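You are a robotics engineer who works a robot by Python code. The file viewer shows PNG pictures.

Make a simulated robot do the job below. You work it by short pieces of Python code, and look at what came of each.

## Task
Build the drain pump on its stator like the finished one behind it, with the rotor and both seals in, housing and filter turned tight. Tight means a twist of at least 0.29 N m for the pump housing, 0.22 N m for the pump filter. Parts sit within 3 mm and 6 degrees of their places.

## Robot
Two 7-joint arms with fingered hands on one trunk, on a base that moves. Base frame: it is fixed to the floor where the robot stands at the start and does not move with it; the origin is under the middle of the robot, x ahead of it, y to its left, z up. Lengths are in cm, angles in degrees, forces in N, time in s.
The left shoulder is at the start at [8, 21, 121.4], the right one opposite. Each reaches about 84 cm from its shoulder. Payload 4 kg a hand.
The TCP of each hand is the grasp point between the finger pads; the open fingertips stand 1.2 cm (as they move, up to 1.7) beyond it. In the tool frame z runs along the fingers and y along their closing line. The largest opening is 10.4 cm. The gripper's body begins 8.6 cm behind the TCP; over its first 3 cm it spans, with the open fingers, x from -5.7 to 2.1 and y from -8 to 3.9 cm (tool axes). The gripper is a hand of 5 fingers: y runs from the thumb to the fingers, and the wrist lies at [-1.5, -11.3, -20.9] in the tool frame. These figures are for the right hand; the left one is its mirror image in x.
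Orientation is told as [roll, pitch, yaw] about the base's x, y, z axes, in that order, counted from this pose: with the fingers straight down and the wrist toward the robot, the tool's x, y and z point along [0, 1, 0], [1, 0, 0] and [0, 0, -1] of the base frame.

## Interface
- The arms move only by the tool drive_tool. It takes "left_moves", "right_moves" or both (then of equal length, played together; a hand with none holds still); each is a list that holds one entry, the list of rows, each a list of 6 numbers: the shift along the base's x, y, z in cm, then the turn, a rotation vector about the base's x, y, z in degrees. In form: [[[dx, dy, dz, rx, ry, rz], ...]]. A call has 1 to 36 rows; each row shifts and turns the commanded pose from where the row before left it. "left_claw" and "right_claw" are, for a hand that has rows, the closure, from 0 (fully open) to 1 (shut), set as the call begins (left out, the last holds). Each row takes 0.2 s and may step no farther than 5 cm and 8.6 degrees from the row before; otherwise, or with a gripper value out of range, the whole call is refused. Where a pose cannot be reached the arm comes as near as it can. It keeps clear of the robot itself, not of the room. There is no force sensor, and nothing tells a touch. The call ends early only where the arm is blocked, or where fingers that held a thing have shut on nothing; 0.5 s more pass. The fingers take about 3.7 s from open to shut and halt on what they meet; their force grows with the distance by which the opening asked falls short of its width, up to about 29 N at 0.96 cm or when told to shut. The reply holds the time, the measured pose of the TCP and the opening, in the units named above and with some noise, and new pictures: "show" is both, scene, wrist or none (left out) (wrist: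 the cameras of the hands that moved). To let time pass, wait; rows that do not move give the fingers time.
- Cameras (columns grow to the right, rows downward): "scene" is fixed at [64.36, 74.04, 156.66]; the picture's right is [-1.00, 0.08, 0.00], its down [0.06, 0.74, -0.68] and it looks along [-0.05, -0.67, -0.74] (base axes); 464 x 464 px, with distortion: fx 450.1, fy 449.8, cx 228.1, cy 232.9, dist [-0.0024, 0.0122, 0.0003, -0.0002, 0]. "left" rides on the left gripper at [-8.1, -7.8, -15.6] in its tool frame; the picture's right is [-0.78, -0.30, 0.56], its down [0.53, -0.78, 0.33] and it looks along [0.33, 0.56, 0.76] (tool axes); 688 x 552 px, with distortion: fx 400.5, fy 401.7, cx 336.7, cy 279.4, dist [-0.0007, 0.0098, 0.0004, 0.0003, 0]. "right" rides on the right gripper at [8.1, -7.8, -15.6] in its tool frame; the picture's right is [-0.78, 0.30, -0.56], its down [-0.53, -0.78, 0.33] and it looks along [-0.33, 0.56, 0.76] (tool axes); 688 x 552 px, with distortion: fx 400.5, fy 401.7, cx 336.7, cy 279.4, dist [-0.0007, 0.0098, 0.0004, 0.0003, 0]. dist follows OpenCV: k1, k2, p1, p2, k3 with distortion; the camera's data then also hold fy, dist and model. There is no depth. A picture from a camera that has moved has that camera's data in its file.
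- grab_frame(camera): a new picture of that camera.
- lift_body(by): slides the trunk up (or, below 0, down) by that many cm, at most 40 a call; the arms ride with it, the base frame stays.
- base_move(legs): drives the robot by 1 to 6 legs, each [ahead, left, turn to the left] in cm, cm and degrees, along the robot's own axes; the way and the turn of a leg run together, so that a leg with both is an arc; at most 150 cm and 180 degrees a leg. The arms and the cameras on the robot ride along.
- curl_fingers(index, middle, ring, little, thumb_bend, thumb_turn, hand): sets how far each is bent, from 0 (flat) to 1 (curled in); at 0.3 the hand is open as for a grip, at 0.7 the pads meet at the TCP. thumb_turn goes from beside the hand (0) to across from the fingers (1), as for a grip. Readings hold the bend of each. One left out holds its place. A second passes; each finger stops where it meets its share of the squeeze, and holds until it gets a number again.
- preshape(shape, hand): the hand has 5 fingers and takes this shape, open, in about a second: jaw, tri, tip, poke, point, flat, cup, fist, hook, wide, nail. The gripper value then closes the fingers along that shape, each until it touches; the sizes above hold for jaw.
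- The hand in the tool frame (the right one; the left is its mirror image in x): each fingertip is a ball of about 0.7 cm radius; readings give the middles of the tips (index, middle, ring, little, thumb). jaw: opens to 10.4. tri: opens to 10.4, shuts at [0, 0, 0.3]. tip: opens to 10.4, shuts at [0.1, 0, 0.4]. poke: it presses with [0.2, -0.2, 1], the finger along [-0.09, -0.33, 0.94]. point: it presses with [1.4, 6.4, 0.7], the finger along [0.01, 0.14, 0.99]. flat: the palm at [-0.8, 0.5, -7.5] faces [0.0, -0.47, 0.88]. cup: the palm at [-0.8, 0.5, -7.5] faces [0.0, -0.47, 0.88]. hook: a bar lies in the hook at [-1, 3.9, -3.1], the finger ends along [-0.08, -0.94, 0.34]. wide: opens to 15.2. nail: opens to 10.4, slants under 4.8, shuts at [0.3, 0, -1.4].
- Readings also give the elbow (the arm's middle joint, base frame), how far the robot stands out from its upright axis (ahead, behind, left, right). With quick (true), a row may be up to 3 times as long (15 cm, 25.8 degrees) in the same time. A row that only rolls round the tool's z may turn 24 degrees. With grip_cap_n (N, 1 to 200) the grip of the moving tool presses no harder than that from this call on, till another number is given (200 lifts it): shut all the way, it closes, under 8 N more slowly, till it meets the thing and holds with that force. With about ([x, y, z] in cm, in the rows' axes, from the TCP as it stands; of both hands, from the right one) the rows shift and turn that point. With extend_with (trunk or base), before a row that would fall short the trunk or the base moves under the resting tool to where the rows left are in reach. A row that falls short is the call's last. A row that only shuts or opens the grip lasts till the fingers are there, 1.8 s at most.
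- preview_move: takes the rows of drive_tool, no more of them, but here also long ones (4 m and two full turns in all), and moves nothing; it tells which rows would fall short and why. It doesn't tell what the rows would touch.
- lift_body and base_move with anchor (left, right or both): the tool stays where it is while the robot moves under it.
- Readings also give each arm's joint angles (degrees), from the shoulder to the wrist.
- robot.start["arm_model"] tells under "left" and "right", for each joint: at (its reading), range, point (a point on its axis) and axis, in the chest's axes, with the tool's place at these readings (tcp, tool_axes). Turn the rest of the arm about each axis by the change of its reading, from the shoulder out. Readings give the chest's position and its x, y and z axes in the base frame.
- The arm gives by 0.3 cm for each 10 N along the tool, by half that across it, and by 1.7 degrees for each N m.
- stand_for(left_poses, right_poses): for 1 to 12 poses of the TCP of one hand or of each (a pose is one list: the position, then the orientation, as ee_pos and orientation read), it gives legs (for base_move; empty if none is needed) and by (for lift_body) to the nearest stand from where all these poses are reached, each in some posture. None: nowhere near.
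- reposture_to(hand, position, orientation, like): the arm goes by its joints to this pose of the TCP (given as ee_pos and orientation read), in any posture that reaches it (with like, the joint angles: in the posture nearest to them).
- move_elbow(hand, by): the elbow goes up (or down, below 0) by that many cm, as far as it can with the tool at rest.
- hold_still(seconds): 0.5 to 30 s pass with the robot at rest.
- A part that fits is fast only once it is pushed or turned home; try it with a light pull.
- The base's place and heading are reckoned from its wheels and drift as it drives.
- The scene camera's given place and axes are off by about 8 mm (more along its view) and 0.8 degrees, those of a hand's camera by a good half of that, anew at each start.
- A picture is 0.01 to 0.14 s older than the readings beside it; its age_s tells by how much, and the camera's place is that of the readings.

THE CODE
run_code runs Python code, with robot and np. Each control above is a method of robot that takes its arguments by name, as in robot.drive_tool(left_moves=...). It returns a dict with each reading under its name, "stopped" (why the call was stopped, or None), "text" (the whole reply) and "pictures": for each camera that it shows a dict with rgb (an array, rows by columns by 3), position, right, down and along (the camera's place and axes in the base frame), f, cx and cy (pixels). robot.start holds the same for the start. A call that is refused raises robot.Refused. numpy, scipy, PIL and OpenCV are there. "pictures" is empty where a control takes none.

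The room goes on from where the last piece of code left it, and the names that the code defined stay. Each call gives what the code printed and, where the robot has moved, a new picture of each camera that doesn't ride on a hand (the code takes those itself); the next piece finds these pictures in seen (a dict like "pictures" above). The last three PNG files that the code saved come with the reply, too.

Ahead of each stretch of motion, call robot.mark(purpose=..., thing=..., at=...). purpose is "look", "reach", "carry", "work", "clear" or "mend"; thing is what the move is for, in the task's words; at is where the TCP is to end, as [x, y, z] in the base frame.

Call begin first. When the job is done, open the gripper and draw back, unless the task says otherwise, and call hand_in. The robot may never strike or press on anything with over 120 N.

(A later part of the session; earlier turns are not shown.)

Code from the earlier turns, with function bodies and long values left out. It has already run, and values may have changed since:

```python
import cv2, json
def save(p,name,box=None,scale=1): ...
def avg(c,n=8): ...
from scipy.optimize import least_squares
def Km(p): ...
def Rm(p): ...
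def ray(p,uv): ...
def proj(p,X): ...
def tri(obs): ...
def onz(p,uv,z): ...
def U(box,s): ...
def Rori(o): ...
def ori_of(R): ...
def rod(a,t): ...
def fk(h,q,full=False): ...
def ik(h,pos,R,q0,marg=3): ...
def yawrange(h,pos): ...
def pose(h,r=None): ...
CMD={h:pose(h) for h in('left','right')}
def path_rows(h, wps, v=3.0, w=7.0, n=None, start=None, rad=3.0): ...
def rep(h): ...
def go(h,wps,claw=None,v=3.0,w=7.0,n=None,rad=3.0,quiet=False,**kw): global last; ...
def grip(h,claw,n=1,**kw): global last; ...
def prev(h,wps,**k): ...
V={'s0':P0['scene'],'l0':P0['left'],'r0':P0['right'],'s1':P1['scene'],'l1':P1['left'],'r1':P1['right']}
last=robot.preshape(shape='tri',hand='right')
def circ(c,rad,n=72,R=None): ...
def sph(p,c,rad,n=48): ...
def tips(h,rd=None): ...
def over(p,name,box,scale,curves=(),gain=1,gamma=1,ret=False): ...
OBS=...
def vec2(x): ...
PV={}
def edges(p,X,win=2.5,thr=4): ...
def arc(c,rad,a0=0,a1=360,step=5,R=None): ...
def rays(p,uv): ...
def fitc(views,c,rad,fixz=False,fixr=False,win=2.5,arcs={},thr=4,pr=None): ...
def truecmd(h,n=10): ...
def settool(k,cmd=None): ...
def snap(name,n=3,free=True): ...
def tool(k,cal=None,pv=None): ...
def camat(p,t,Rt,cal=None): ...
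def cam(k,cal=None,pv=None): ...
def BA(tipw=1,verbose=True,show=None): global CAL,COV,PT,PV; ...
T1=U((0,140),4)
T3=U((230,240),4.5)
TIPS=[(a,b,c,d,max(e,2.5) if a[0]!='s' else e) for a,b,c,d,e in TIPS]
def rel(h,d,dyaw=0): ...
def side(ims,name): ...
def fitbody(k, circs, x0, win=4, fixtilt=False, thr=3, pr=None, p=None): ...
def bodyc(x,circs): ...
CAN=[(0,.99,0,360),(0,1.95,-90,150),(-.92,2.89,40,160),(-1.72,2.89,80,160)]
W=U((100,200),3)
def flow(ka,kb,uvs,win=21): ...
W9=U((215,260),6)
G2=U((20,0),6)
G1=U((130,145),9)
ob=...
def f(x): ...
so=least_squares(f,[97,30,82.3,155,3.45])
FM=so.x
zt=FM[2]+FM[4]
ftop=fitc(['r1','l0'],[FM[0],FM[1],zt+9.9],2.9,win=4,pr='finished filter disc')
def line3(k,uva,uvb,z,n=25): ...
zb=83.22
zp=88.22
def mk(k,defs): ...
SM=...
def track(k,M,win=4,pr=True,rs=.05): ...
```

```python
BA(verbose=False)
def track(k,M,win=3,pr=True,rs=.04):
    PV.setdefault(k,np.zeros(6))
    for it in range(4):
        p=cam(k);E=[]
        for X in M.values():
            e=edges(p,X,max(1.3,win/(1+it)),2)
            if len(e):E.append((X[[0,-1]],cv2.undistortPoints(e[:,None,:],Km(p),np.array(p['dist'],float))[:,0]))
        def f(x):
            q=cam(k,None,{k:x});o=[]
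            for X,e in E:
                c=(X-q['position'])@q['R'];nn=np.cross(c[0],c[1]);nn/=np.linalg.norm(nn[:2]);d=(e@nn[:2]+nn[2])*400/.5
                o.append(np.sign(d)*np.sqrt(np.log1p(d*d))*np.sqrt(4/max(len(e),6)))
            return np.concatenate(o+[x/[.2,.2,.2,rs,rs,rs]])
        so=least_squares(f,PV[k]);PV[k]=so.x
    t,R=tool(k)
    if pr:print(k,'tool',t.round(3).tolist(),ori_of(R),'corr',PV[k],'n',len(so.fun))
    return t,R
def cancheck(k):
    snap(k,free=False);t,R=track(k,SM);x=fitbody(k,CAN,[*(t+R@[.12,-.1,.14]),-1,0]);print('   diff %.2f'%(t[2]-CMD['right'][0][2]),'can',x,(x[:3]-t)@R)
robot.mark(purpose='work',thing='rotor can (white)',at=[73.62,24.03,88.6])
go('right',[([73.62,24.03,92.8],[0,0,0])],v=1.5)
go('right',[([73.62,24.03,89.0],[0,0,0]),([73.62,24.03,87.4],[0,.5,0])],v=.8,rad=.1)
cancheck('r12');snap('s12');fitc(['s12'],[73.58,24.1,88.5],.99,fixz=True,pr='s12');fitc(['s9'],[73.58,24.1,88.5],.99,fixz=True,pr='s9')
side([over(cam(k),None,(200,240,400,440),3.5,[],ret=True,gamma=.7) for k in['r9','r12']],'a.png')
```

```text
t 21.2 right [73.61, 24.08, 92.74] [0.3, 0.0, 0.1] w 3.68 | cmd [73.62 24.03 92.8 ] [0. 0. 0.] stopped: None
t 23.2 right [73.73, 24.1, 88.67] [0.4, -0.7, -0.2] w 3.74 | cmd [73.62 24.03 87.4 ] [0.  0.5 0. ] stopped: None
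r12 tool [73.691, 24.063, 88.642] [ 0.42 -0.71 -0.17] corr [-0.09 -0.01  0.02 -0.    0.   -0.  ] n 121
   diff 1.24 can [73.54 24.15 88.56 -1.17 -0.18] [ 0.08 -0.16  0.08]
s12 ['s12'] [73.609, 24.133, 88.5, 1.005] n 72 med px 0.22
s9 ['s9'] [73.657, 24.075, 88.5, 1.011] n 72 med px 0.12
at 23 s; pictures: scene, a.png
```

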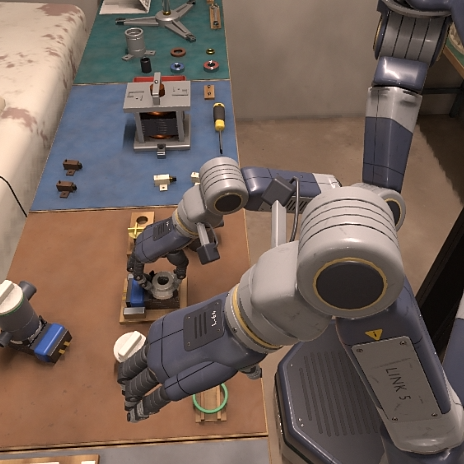

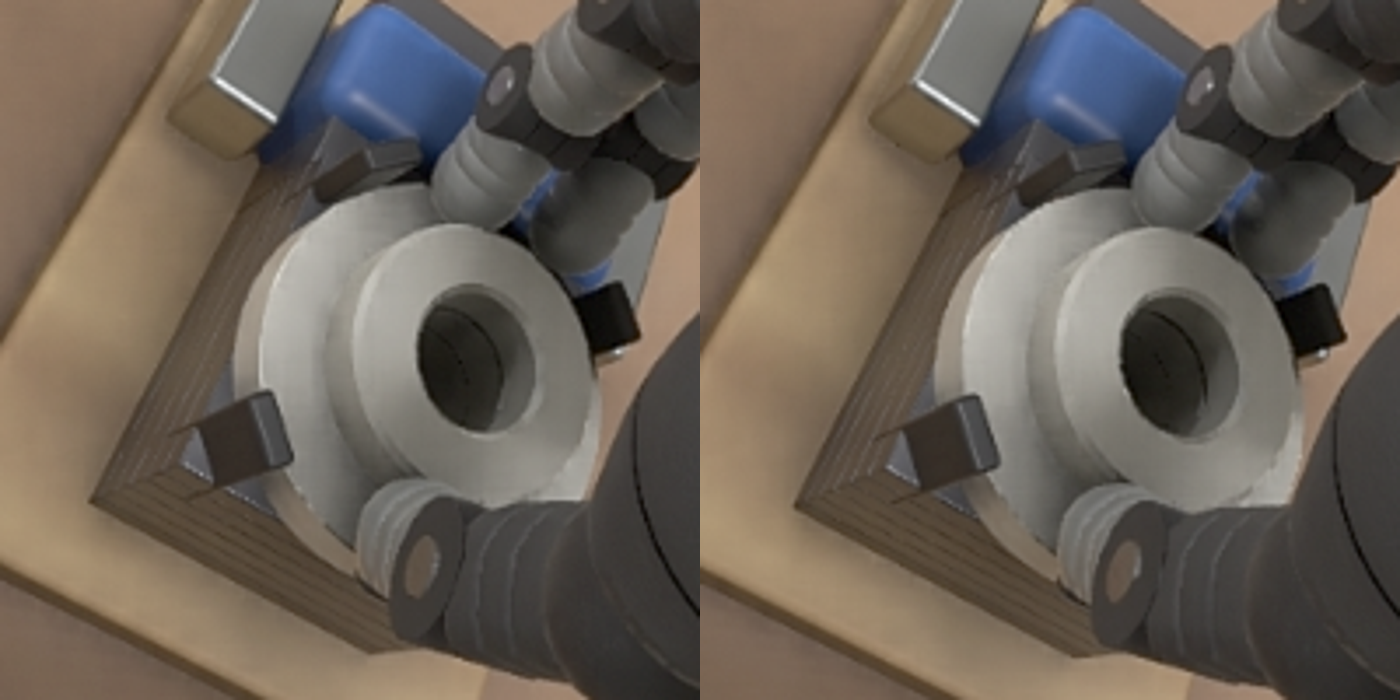

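```python
go('right',[([73.62,24.03,88.95],[0,0,0])],n=4)
cancheck('r13');snap('s13');fitc(['s13'],[73.58,24.1,88.5],.99,fixz=True,pr='s13')
side([over(cam(k),None,(200,240,400,440),3.5,[],ret=True,gamma=.7) for k in['r12','r13']],'a.png')
```

```text
t 24.3 right [73.58, 24.0, 88.94] [0.2, -0.3, -0.2] w 3.64 | cmd [73.62 24.03 88.95] [0. 0. 0.] stopped: None
r13 tool [73.63, 23.987, 88.851] [ 0.22 -0.29 -0.17] corr [-0.02 -0.07 -0.09 -0.   -0.   -0.  ] n 121
   diff -0.10 can [73.52 24.1  88.7  -0.48 -0.23] [ 0.11 -0.11  0.15]
s13 ['s13'] [73.623, 24.006, 88.5, 0.972] n 72 med px 0.20
at 24 s; pictures: scene, a.png
```

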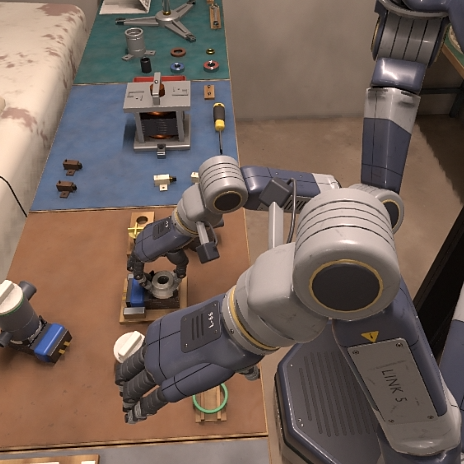

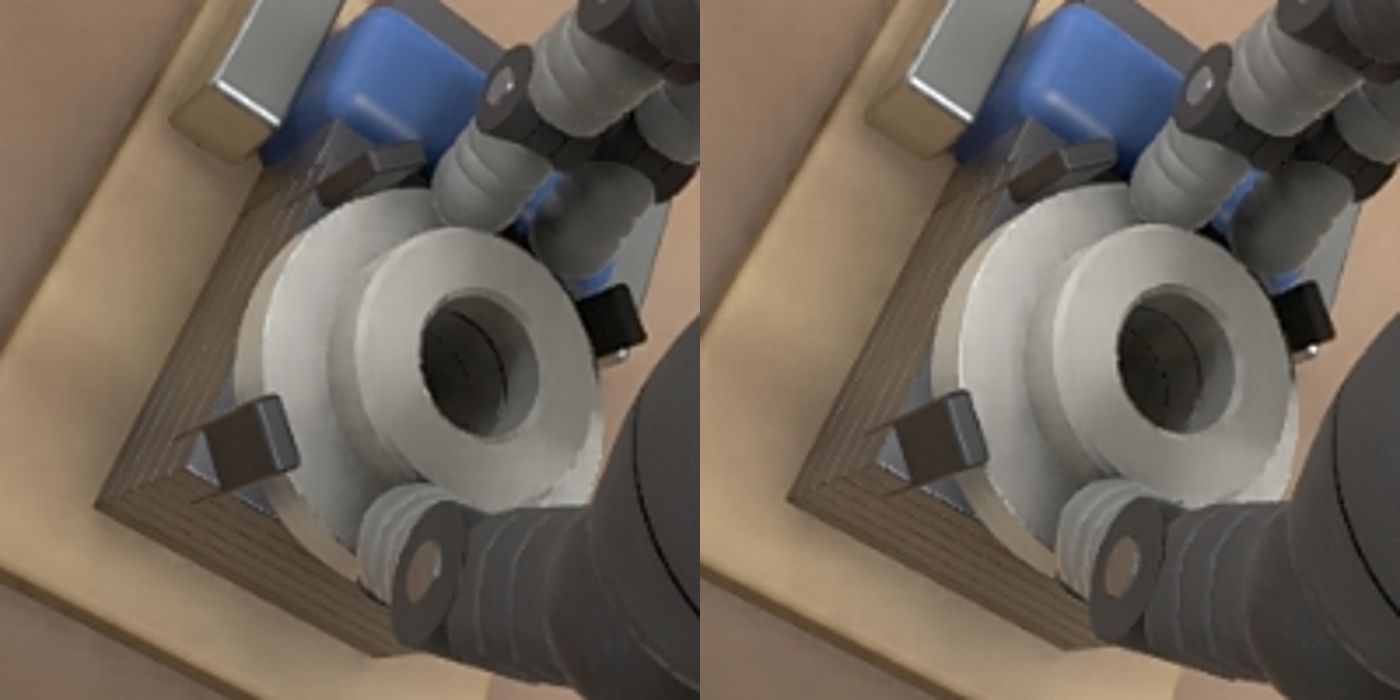

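```python
p=cam('r3');e=[onz(p,T1(*u),PT['rotor'][2]) for u in[(731,418),(975,578),(920,400),(783,613)]]
print(e,np.degrees(np.arctan2(*(e[0]-e[1])[1::-1])),np.degrees(np.arctan2(*(e[2]-e[3])[1::-1])),PT['rotor'])
go('right',[([73.65,24.05,88.6],[0,0,0])],n=2)
robot.mark(purpose='clear',thing='rotor can (white)',at=[73.65,24.05,91.5])
go('right',[([73.65,24.05,88.85],[0,0,0])],claw=0.54,n=3)
print(last['right_fingertips'])
go('right',[([73.65,24.05,91.5],[0,0,0])],v=1.5)
snap('r14');snap('s14');t,R=track('r14',SM);x=fitbody('r14',CAN,[73.56,24.14,88.56,-1,0],pr='can');fitc(['s14'],[73.58,24.1,88.5],.99,fixz=True,pr='s14');canhole=fitc(['s14','r14'],[73.58,24.1,88.5],.99,pr='both')
over(cam('r14'),'a.png',(150,230,400,460),4,gamma=.7)
```

```text
[array([79.37, 12.57, 88.79]), array([79.29,  9.44, 88.79]), array([80.88, 10.99, 88.79]), array([77.74, 11.05, 88.79])] 88.45659599681166 -1.0817992082335781 [79.27 11.05 88.79]
t 24.9 right [73.6, 24.01, 88.73] [0.2, -0.3, -0.2] w 3.64 | cmd [73.65 24.05 88.6 ] [0. 0. 0.] stopped: None
t 26.4 right [73.61, 23.97, 88.96] [0.1, -0.2, -0.2] w 4.84 | cmd [73.65 24.05 88.85] [0. 0. 0.] stopped: None
[[0.84, 3.1, 0.37], [-0.89, 3.09, 0.43], [-2.54, -0.64, -5.61], [-3.67, -0.77, -6.2], [-0.02, -3.3, 0.29]]
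t 27.3 right [73.74, 24.22, 91.72] [0.2, -0.2, -0.2] w 4.84 | cmd [73.65 24.05 91.5 ] [0. 0. 0.] stopped: None
r14 tool [73.668, 24.098, 91.476] [ 0.22 -0.15 -0.29] corr [-0.02 -0.01 -0.11  0.   -0.    0.  ] n 118
can r14 [73.575, 24.117, 88.57, -1.392, 0.216] n 252 med 0.21
s14 ['s14'] [73.684, 24.09, 88.5, 1.022] n 72 med px 0.11
both ['s14', 'r14'] [73.668, 24.017, 88.352, 1.002] n 144 med px 0.11
at 27 s; pictures: scene, a.png
```

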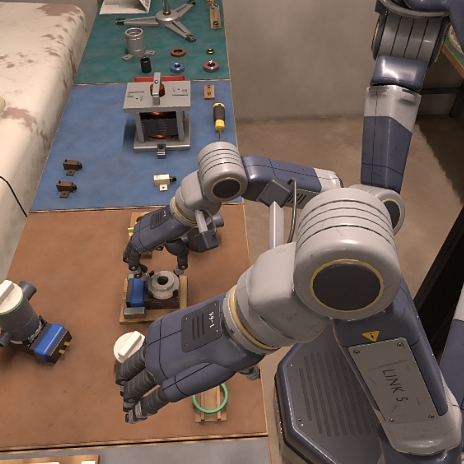

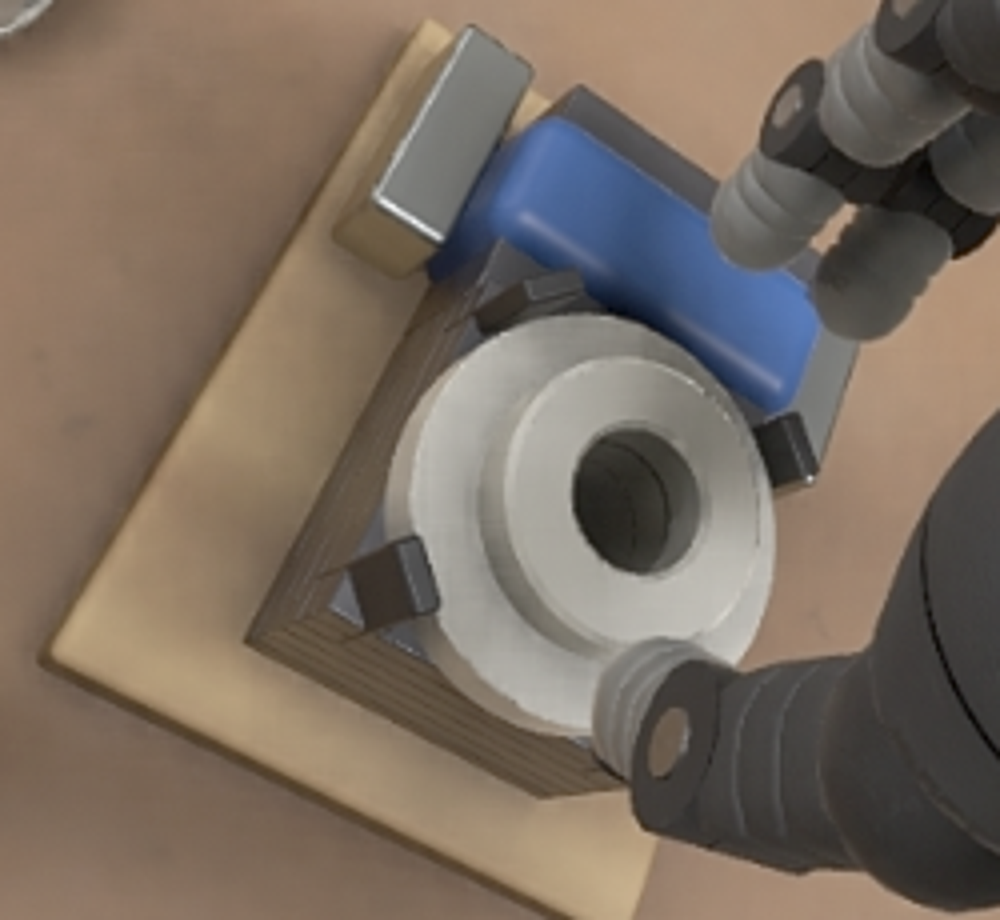

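```python
robot.mark(purpose='reach',thing='rotor',at=[79.3,11.0,88.95])
last=robot.preshape(shape='tip',hand='right');print(last['right_fingertips'],last['right_bend'])
go('right',[([77.5,15,93.5],[0,0,30]),([79.33,10.98,91.3],[0,0,43.7])],claw=0.7,v=2.5)
print(last['right_fingertips'],last['right_bend'])
snap('r15');snap('s15')
p=cam('r15');over(p,'a.png',(230,240,430,470),4.5,[PT['rotor'],circ(PT['rotor']-[0,0,1],1.6)]+[sph(p,c,.7) for c in tips('right')[[0,4]]],gamma=.8)
over(p,'b.png',(0,0,688,552),1.6,[np.array(list(PT.values()))])
```

```text
[[-0.04, 5.79, 0.18], [-0.92, -0.23, -4.32], [-2.54, -0.64, -5.61], [-3.67, -0.77, -6.2], [-0.02, -5.9, 0.19]] [0.32, 0.9, 0.95, 0.96, 0.33, 0.97]
t 30.4 right [79.24, 11.02, 91.33] [0.0, -0.2, 43.9] w 3.06 | cmd [79.33 10.98 91.3 ] [ 0.   0.  43.7] stopped: None
[[-0.06, 2.31, 0.41], [-0.92, -0.4, -4.74], [-2.44, -0.61, -5.45], [-3.68, -0.81, -6.22], [0.05, -2.21, 0.33]] [0.57, 0.93, 0.95, 0.96, 0.58, 1.0]
at 30 s; pictures: scene, a.png, b.png
```

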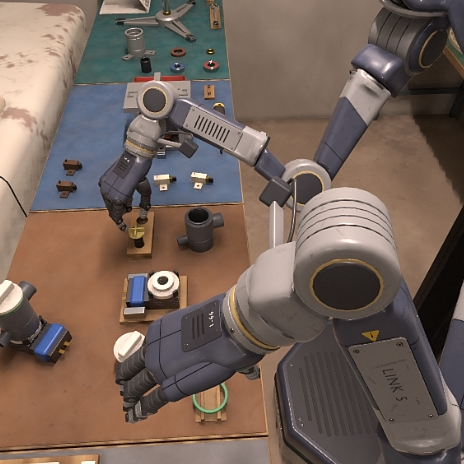

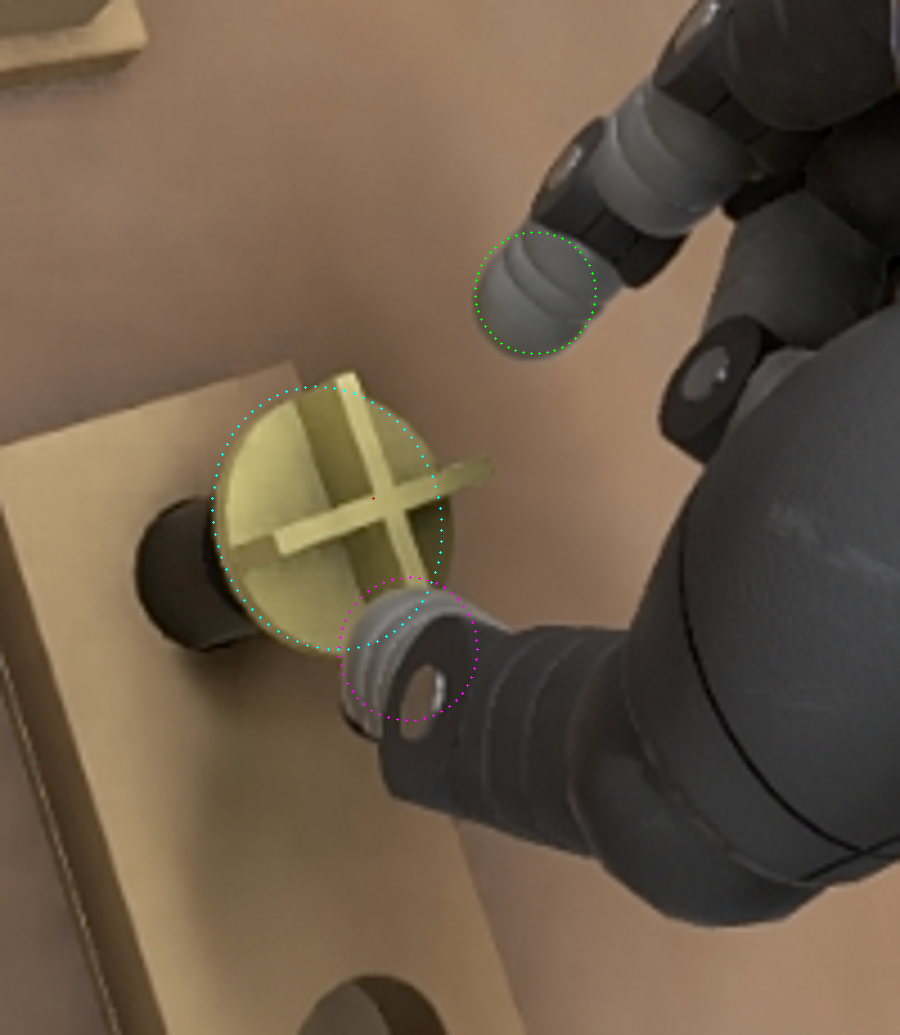

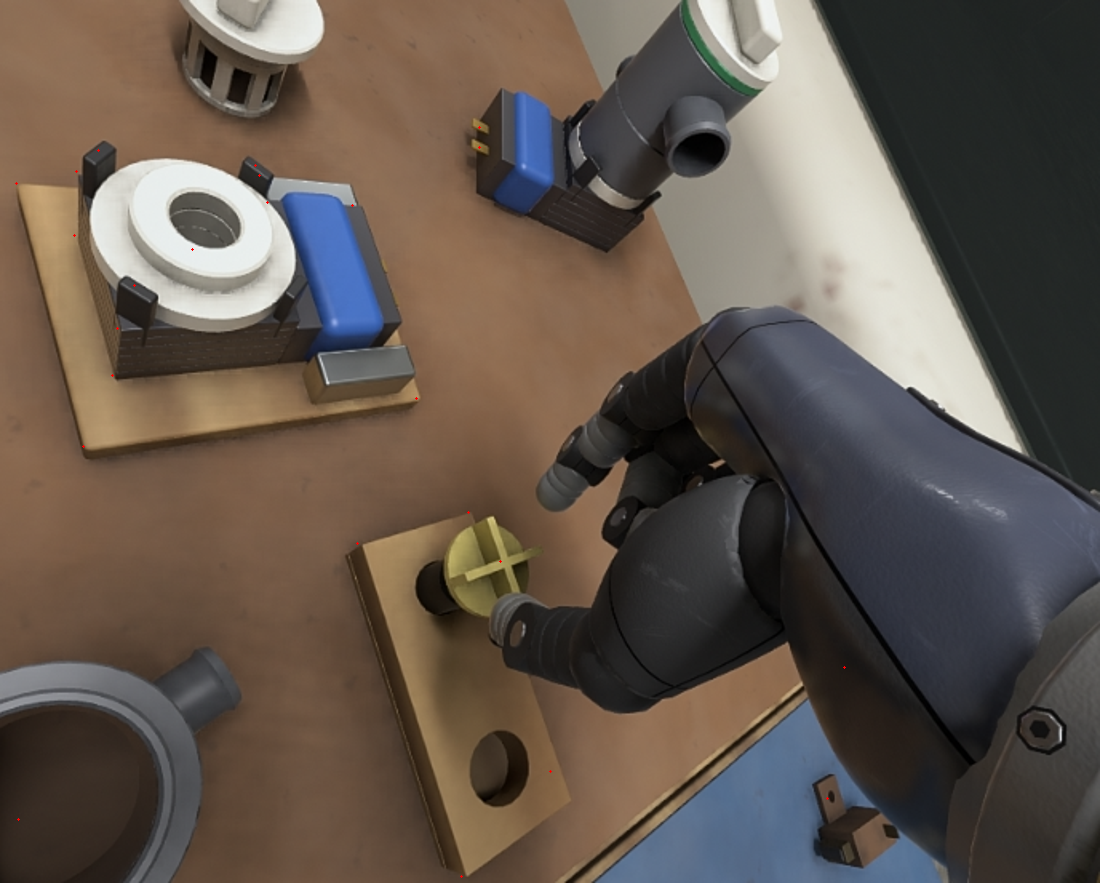

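```python
over(V['r15'],'a.png',(0,80,280,300),4.5,gamma=.65)
over(V['r15'],'b.png',(280,0,500,170),5.5,gamma=.65)
over(V['r15'],'c.png',(200,300,580,552),3,gamma=.8)
```

```text
at 30 s; pictures: a.png, b.png, c.png
```

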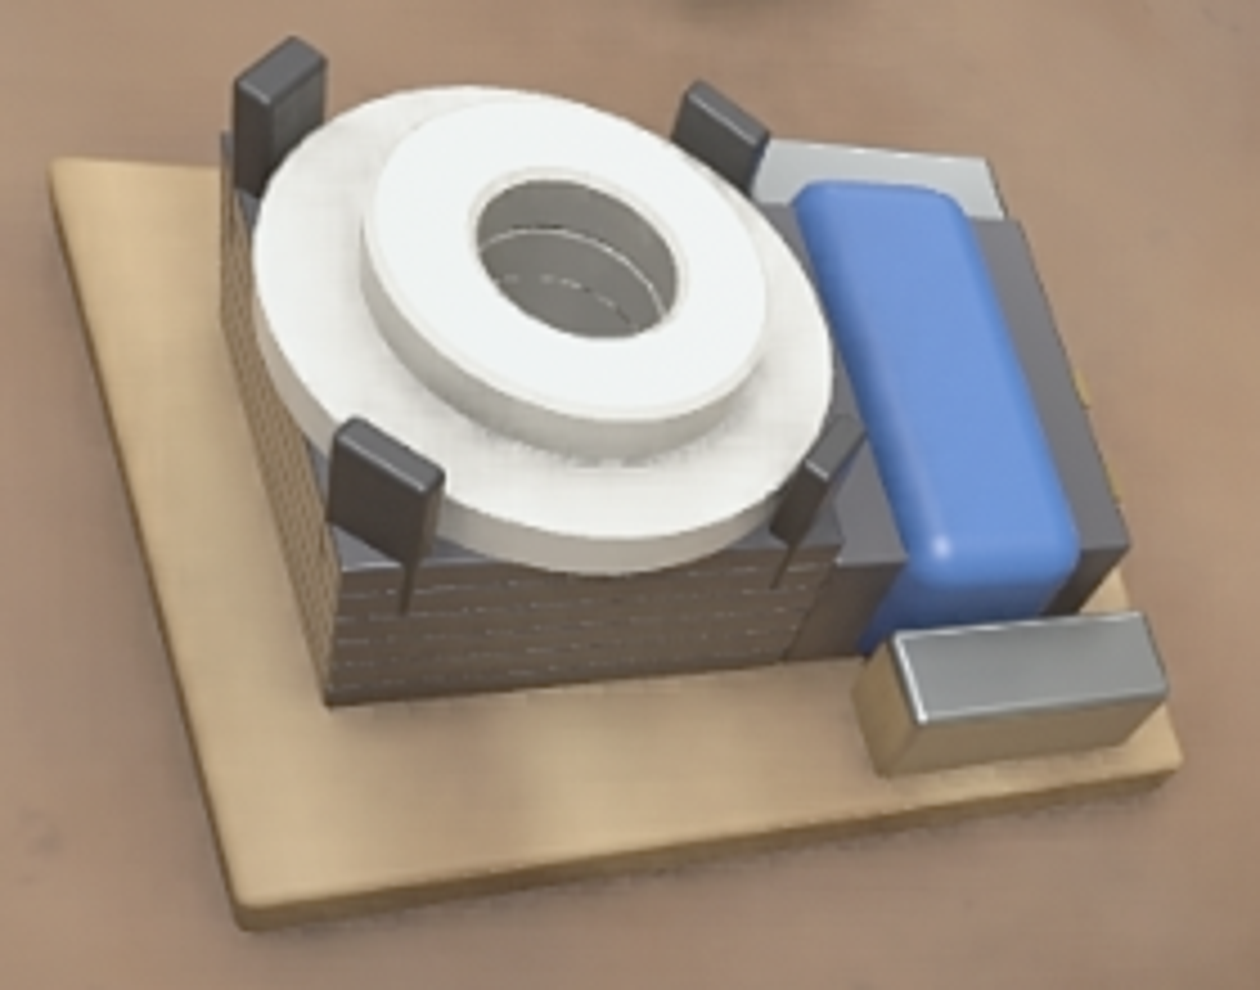

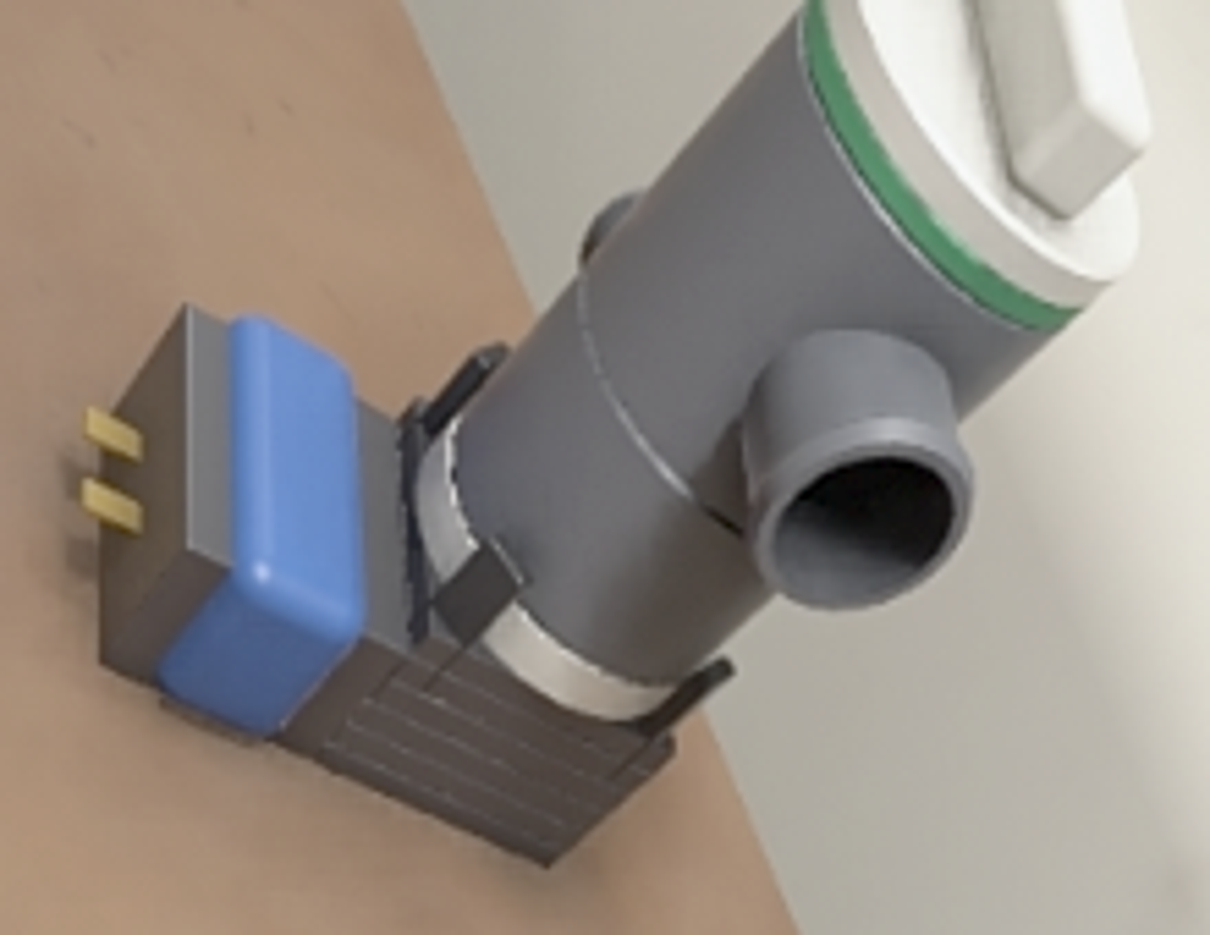

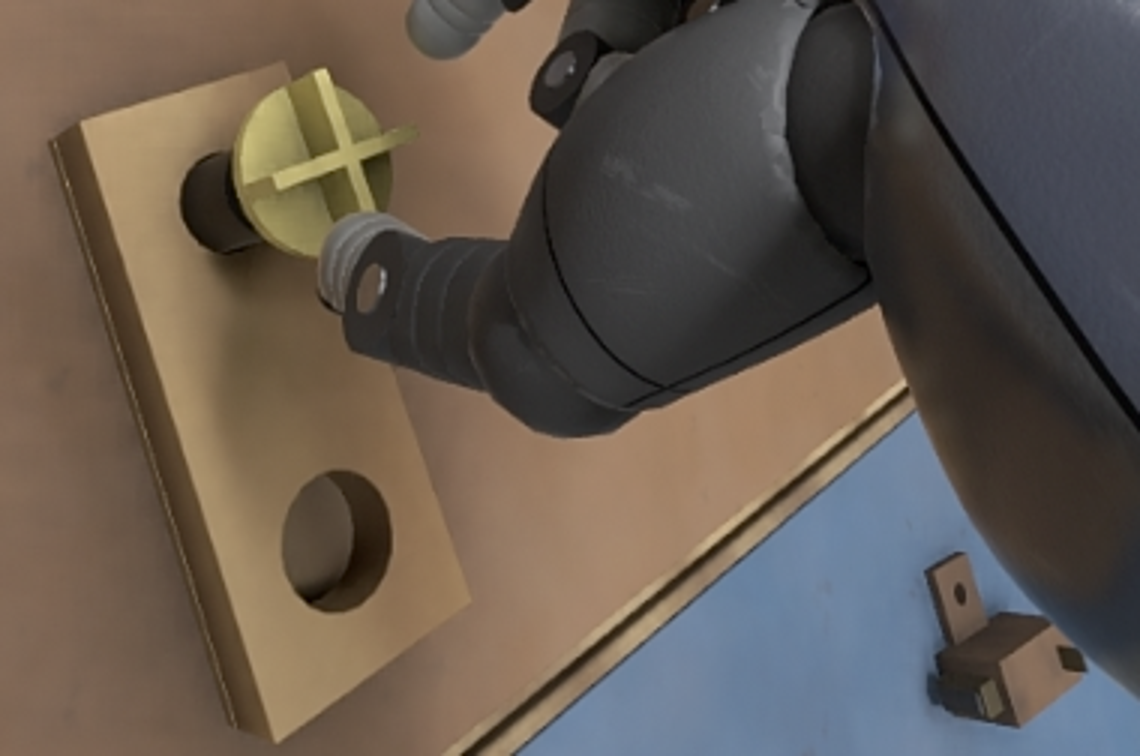

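```python
Ya=U((0,80),4.5);Yb=U((280,0),5.5);Yc=U((200,300),3)
for n,uv in {'post_nl':Ya(281,68),'post_nr':Ya(389,453),'post_fl':Ya(726,112),'st_nr':Ya(340,568),'sb_nr':Ya(326,707),'b2':Ya(51,156),'b1':Ya(240,908),'b3':Ya(1185,762),
 't1':Yb(111,506),'t2':Yb(112,433),'w1':Yc(80,121),'w2':Yc(285,62),'w3':Yc(275,744),'rotor':Yc(350,155),'h3':Yc(960,593)}.items():OBS[n]['r15']=uv
TIPS+=[('r15','right',0,T3(536,298),2.5),('r15','right',4,T3(414,659),4)]
BA(show=['bore','post_nl','post_nr','post_fl','st_nl','st_nr','sb_nl','sb_nr','rotor','hous','filter','red','green'])
print(tool('r15')[0],V['r15']['ts'])
canhole=fitc(['r15','s15'],[73.6,24.1,88.5],.99,pr='hole');fitc(['r15','s15'],[73.6,24.1,88.5],1.95,pr='boss');fitc(['r15','s15'],[73.6,24.1,87.6],2.89,pr='flange')
disc=fitc(['r15','r3','r2'],PT['rotor']-[0,0,1],1.6,pr='disc')
```

```text
l0 rms 0.32 [-0.04  0.03  0.    0.   -0.01 -0.01] []
l1 rms 0.19 [ 0.03 -0.   -0.01 -0.01  0.    0.  ] []
r0 rms 0.27 [ 0.04 -0.03  0.    0.01 -0.01 -0.  ] []
r1 rms 0.25 [-0.05 -0.08  0.06  0.01  0.01  0.  ] []
r15 rms 0.22 [-0.06  0.06 -0.07 -0.    0.02 -0.16] []
r2 rms 0.25 [ 0.02  0.01  0.01 -0.02 -0.    0.01] []
r3 rms 0.23 [ 0.02  0.12  0.03 -0.   -0.02  0.05] []
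r7 rms 0.19 [ 0.03 -0.01 -0.03  0.    0.01  0.02] []
r8 rms 0.19 [-0.    0.01  0.05  0.01  0.   -0.  ] []
r9 rms 0.22 [ 0.01 -0.09 -0.04 -0.02 -0.01  0.01] []
s0 rms 0.29  [('w1', array([-1. ,  0.2]))]
{'scene': array([-0.74,  0.15,  1.08, -0.77, -0.28,  0.06]), 'left': array([-0.13,  0.46,  0.64,  0.18,  0.05,  0.27]), 'right': array([-0.25,  0.37, -0.39, -0.26,  0.  ,  0.17]), 'base': array([-0.03, -0.19,  0.06])}
sd [0.09 0.1  0.13 0.18 0.13 0.12 0.06 0.06 0.1  0.11 0.11 0.11]
bore [73.64 24.15 86.62]
post_nl [71.46 26.39 88.26]
post_nr [71.35 21.94 88.2 ]
post_fl [75.91 26.3  88.24]
st_nl [71.04 26.83 86.63]
st_nr [70.91 21.53 86.59]
sb_nl [71.01 26.84 83.26]
sb_nr [70.94 21.51 83.12]
rotor [79.34 11.04 88.79]
hous [66.58  9.85 90.27]
filter [78.98 36.1  87.86]
red [65.94 36.28 83.39]
green [66.1  44.1  83.48]
[79.23 11.04 91.23] [[79.24 11.02 91.33]
 [79.3  10.94 91.27]
 [79.33 10.98 91.3 ]]
hole ['r15', 's15'] [73.665, 24.079, 88.437, 0.99] n 144 med px 0.10
boss ['r15', 's15'] [73.651, 24.056, 88.431, 1.97] n 114 med px 0.23
flange ['r15', 's15'] [73.665, 24.074, 87.523, 2.89] n 141 med px 0.12
disc ['r15', 'r3', 'r2'] [79.37, 11.021, 87.709, 1.611] n 189 med px 0.12
at 30 s; pictures: none, as the robot has not moved
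```

```python
go('right',[rel('right',[.09,-.04,-2.33])],v=.8)
grip('right',1.0,grip_cap_n=10)
snap('r16');snap('s16')
p=cam('r16');over(p,'a.png',(230,240,430,470),4.5,[PT['rotor'],circ(disc[:3],1.6)],gamma=.7)
over(cam('s16'),'b.png',(100,190,180,270),10,[PT['rotor']],gamma=.7)
```

```text
t 31.6 right [79.34, 11.02, 89.01] [0.1, -0.1, 43.6] w 3.06 | cmd [79.42 10.94 88.97] [ 0.   0.  43.7] stopped: None
t 33.1 right [79.38, 11.05, 89.06] [0.1, -0.2, 43.6] w 0.97 | cmd [79.42 10.94 88.97] [ 0.   0.  43.7] stopped: None
[[0.17, 1.2, 0.46], [-0.88, -0.42, -5.2], [-2.49, -0.74, -5.98], [-3.57, -0.8, -6.6], [0.04, -1.48, 0.3]] [0.65, 0.96, 0.98, 0.99, 0.65, 1.0]
at 33 s; pictures: scene, a.png, b.png
```

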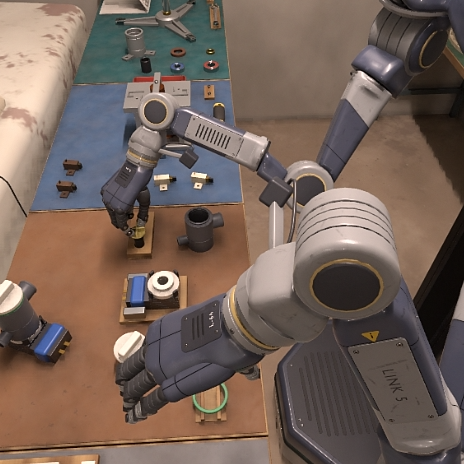

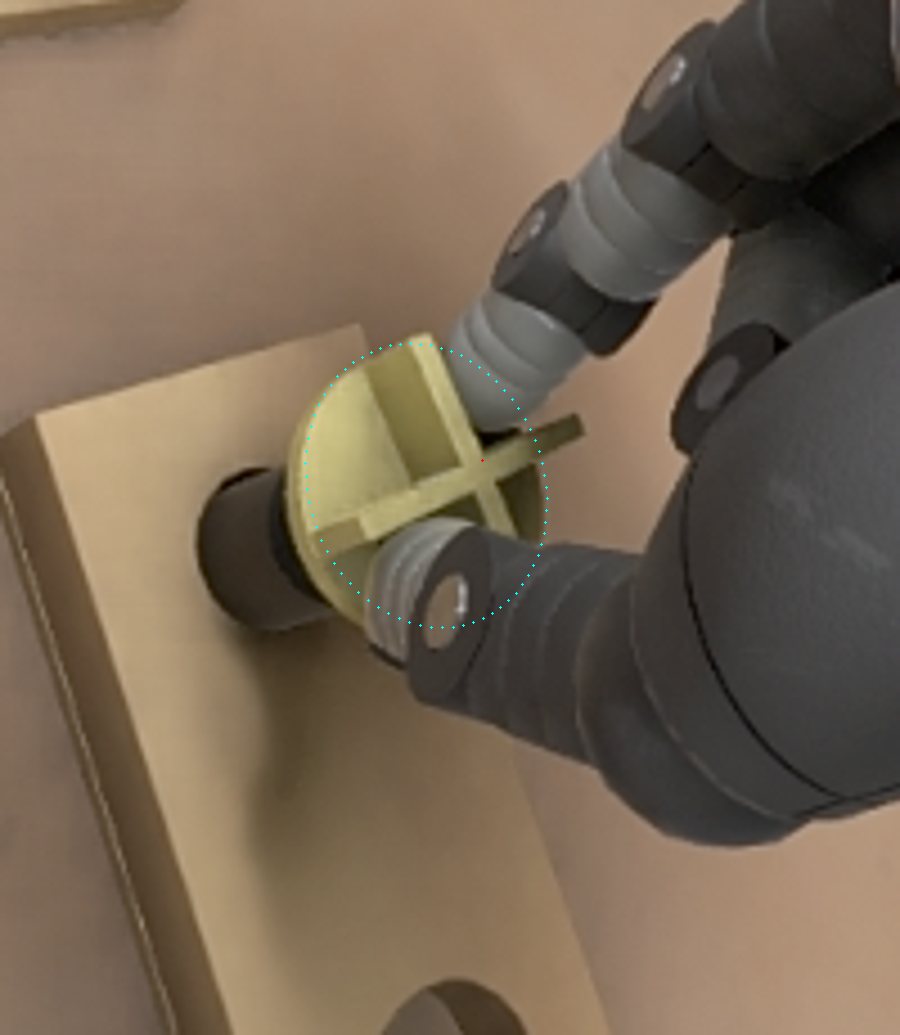

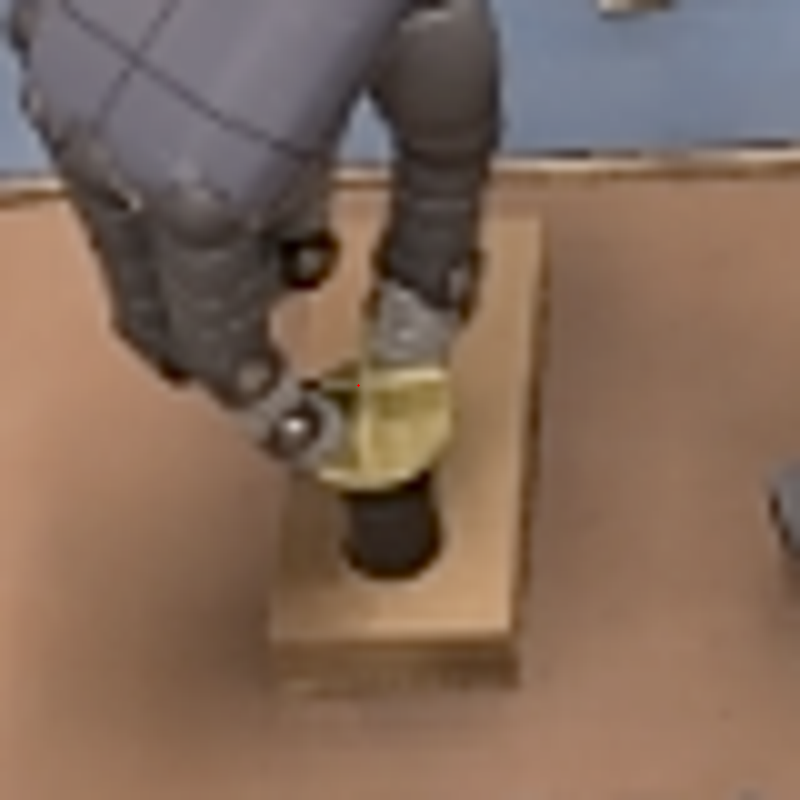

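```python
robot.mark(purpose='carry',thing='rotor',at=[73.75,24.1,90.2])
c=CMD['right'][0]
go('right',[([c[0],c[1],96.5],[0,0,43.7]),([75.5,20,97],[0,0,43.7]),([73.8,24.05,96.2],[0,0,43.7])],v=2.0,rad=2.5)
print(last['right_fingertips'])
snap('r17');snap('s17')
p=cam('r17');over(p,'a.png',(190,260,400,460),5,[circ(canhole[:3],.99),np.array([PT[k] for k in['post_nl','post_nr','post_fl','sb_nr']])],gamma=.7)
over(cam('s17'),'b.png',(120,225,200,305),12,[circ(canhole[:3],.99,24)],gamma=.7)
```

```text
t 36.2 right [73.75, 24.11, 96.04] [0.1, -0.1, 43.6] w 0.96 | cmd [73.8  24.05 96.2 ] [ 0.   0.  43.7] stopped: None
[[0.17, 1.2, 0.46], [-0.91, -0.29, -5.85], [-2.49, -0.44, -6.55], [-3.74, -0.59, -7.06], [0.04, -1.48, 0.3]]
at 36 s; pictures: scene, a.png, b.png
```

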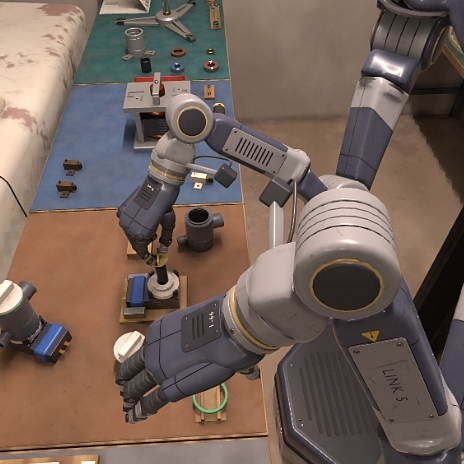

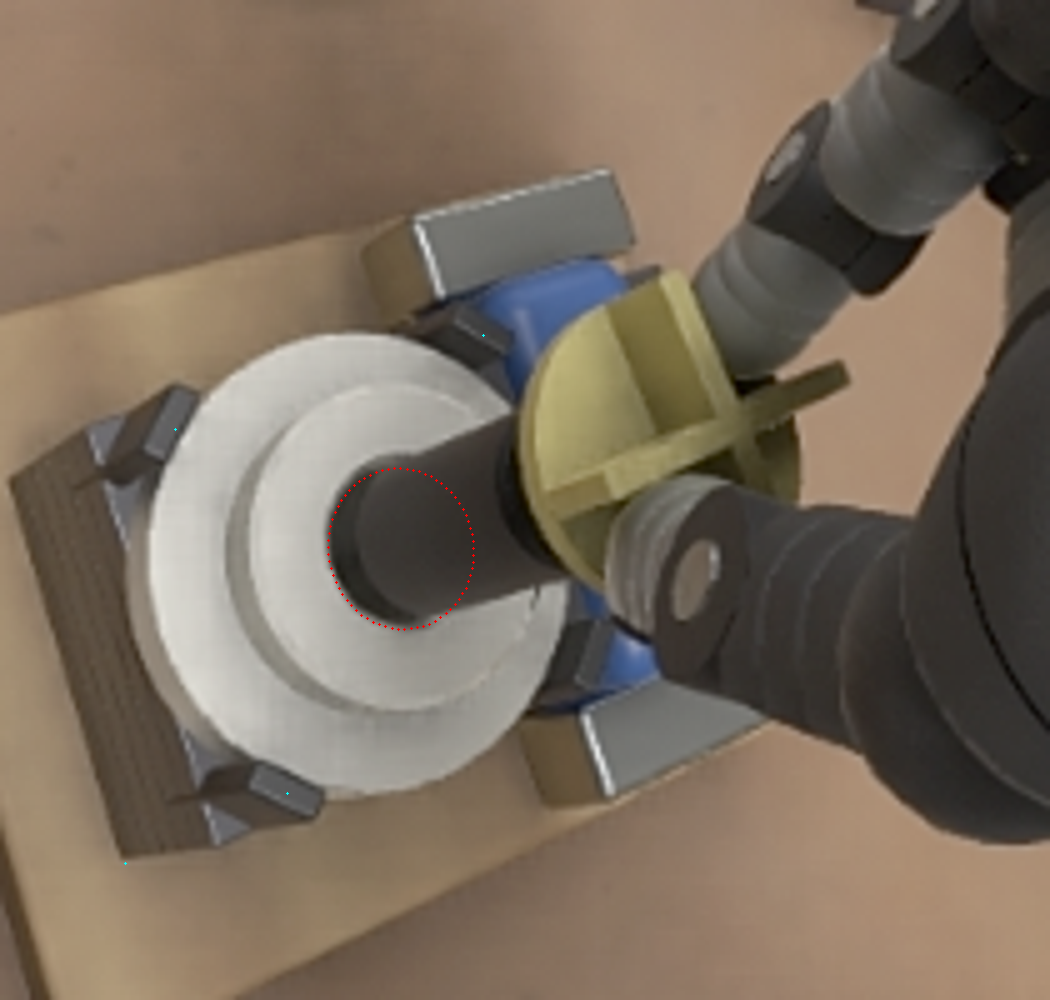

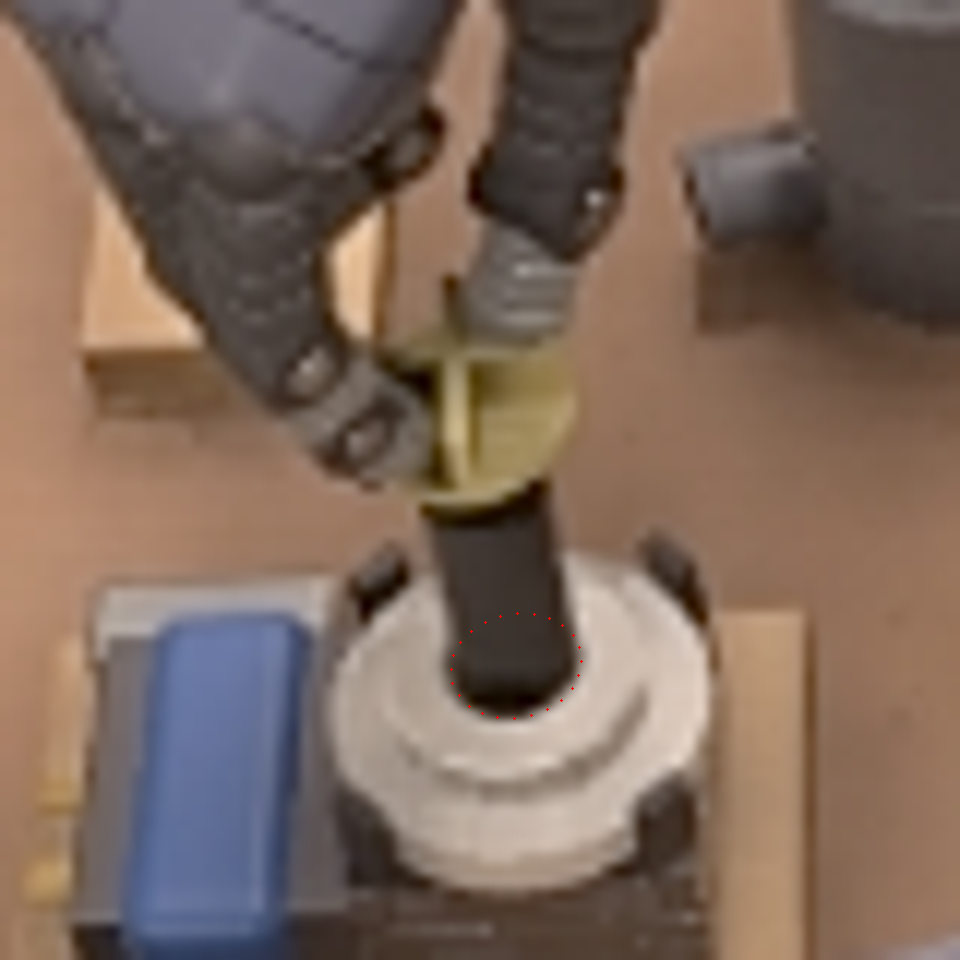

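```python
def cyl_lines(p,c,ax,rad,s0,s1,n=20):
    d=p['position']-c;d=d-ax*(d@ax);D=np.linalg.norm(d);d/=D;u=np.cross(ax,d);cs=rad/D;sn=np.sqrt(1-cs*cs)
    return [c+rad*(cs*d+sg*sn*u)+np.outer(np.linspace(s0,s1,n),ax) for sg in(1,-1)]
def fitcyl(vs,x0,z0,win=3,free=(0,1,2,3,4),pr=None):
    x=np.array(x0,float);free=list(free)
    for it in range(3):
        E=[];ax=vec2([x[2],x[3],0])[:,2]
        for k,rg in vs.items():
            p=cam(k);rg=rg if np.ndim(rg)==2 else [rg,rg]
            for j in(0,1):
                if rg[j][0]==rg[j][1]:continue
                e=edges(p,cyl_lines(p,np.r_[x[:2],z0],ax,x[4],*rg[j])[j],max(1.3,win/(1+it)),2)
                if len(e):E.append((p,rays(p,e)))
        def f(y):
            z=x.copy();z[free]=y;ax=vec2([z[2],z[3],0])[:,2];c=np.r_[z[:2],z0];o=[]
            for p,d in E:
                nn=np.cross(d,ax);nn/=np.linalg.norm(nn,axis=1)[:,None];v=c-p['position'];o.append((abs(nn@v)-z[4])/np.linalg.norm(v)*p['f'])
            return np.concatenate(o)
        so=least_squares(f,x[free],loss='cauchy',f_scale=.4);x[free]=so.x
    if pr:print(pr,x.round(3).tolist(),len(so.fun),np.median(abs(so.fun)).round(2))
    return x
fitc(['r17'],[73.66,24.08,87.52],2.89,fixz=True,arcs={'r17':[(30,330)]},pr='flange r');fitc(['s17'],[73.66,24.08,87.52],2.89,fixz=True,pr='flange s')
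fitc(['r17'],[73.66,24.08,88.44],.99,fixz=True,fixr=True,arcs={'r17':[(110,250)]},pr='hole r')
cy=fitcyl({'r17':(.7,2.6),'s17':(.7,2.8)},[73.66,24.1,0,0,.9],89.5,pr='rotor')
Z=U((190,260),5);print(tri([(cam('r17'),Z(735,428)),(cam('s17'),U((120,225),12)(456,353))]))
over(cam('r17'),'a.png',(230,300,380,420),6,[circ([cy[0],cy[1],89.5],cy[4])]+cyl_lines(cam('r17'),np.r_[cy[:2],89.5],vec2([cy[2],cy[3],0])[:,2],cy[4],0,4),gamma=.6)
```

```text
flange r ['r17'] [73.678, 24.157, 87.52, 2.897] n 60 med px 0.10
flange s ['s17'] [73.71, 24.064, 87.52, 2.9] n 63 med px 0.11
hole r ['r17'] [73.65, 24.162, 88.44, 0.99] n 28 med px 0.14
rotor [73.615, 24.118, 0.523, 0.354, 0.951] 80 0.2
(array([73.67, 24.01, 95.91]), array([0.02, 0.02]))
at 36 s; pictures: a.png
```

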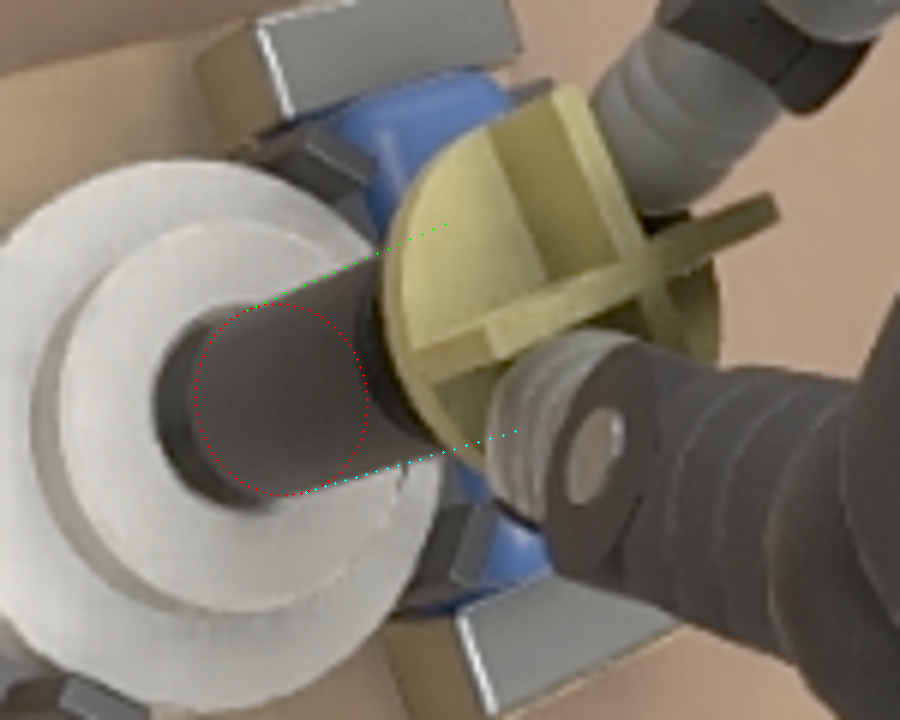

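```python
c,Rc_=CMD['right'];Rn=vec2([-.5,-.35,0])@Rc_
go('right',[(c+[.025,.10,-.6],Rn),(c+[.025,.10,-1.8],Rn)],v=.45,rad=.1)
print(last['right_fingertips'])
snap('r18',free=False);snap('s18');print(V['r18']['ts'])
print(flow('r17','r18',[Z(735,428),Z(845,370),Z(675,280)]))
fitc(['r18'],[73.66,24.08,87.52],2.89,fixz=True,arcs={'r18':[(40,290)]},pr='flange r')
side([over(cam(k),None,(200,260,400,460),3.5,[],ret=True,gamma=.7) for k in['r17','r18']],'a.png')
```

```text
t 37.7 right [73.86, 24.25, 94.27] [-0.6, -0.1, 43.6] w 0.96 | cmd [73.83 24.15 94.4 ] [-0.6   0.09 43.7 ] stopped: None
[[0.17, 1.2, 0.46], [-0.91, -0.29, -5.85], [-2.49, -0.44, -6.55], [-3.74, -0.59, -7.06], [0.04, -1.48, 0.3]]
[[73.86 24.25 94.27]
 [73.99 24.25 94.28]]
[[-0.35 -0.01]
 [ 0.08  0.02]
 [-0.87 -2.24]]
flange r ['r18'] [73.711, 24.161, 87.52, 2.888] n 50 med px 0.11
at 38 s; pictures: scene, a.png
```

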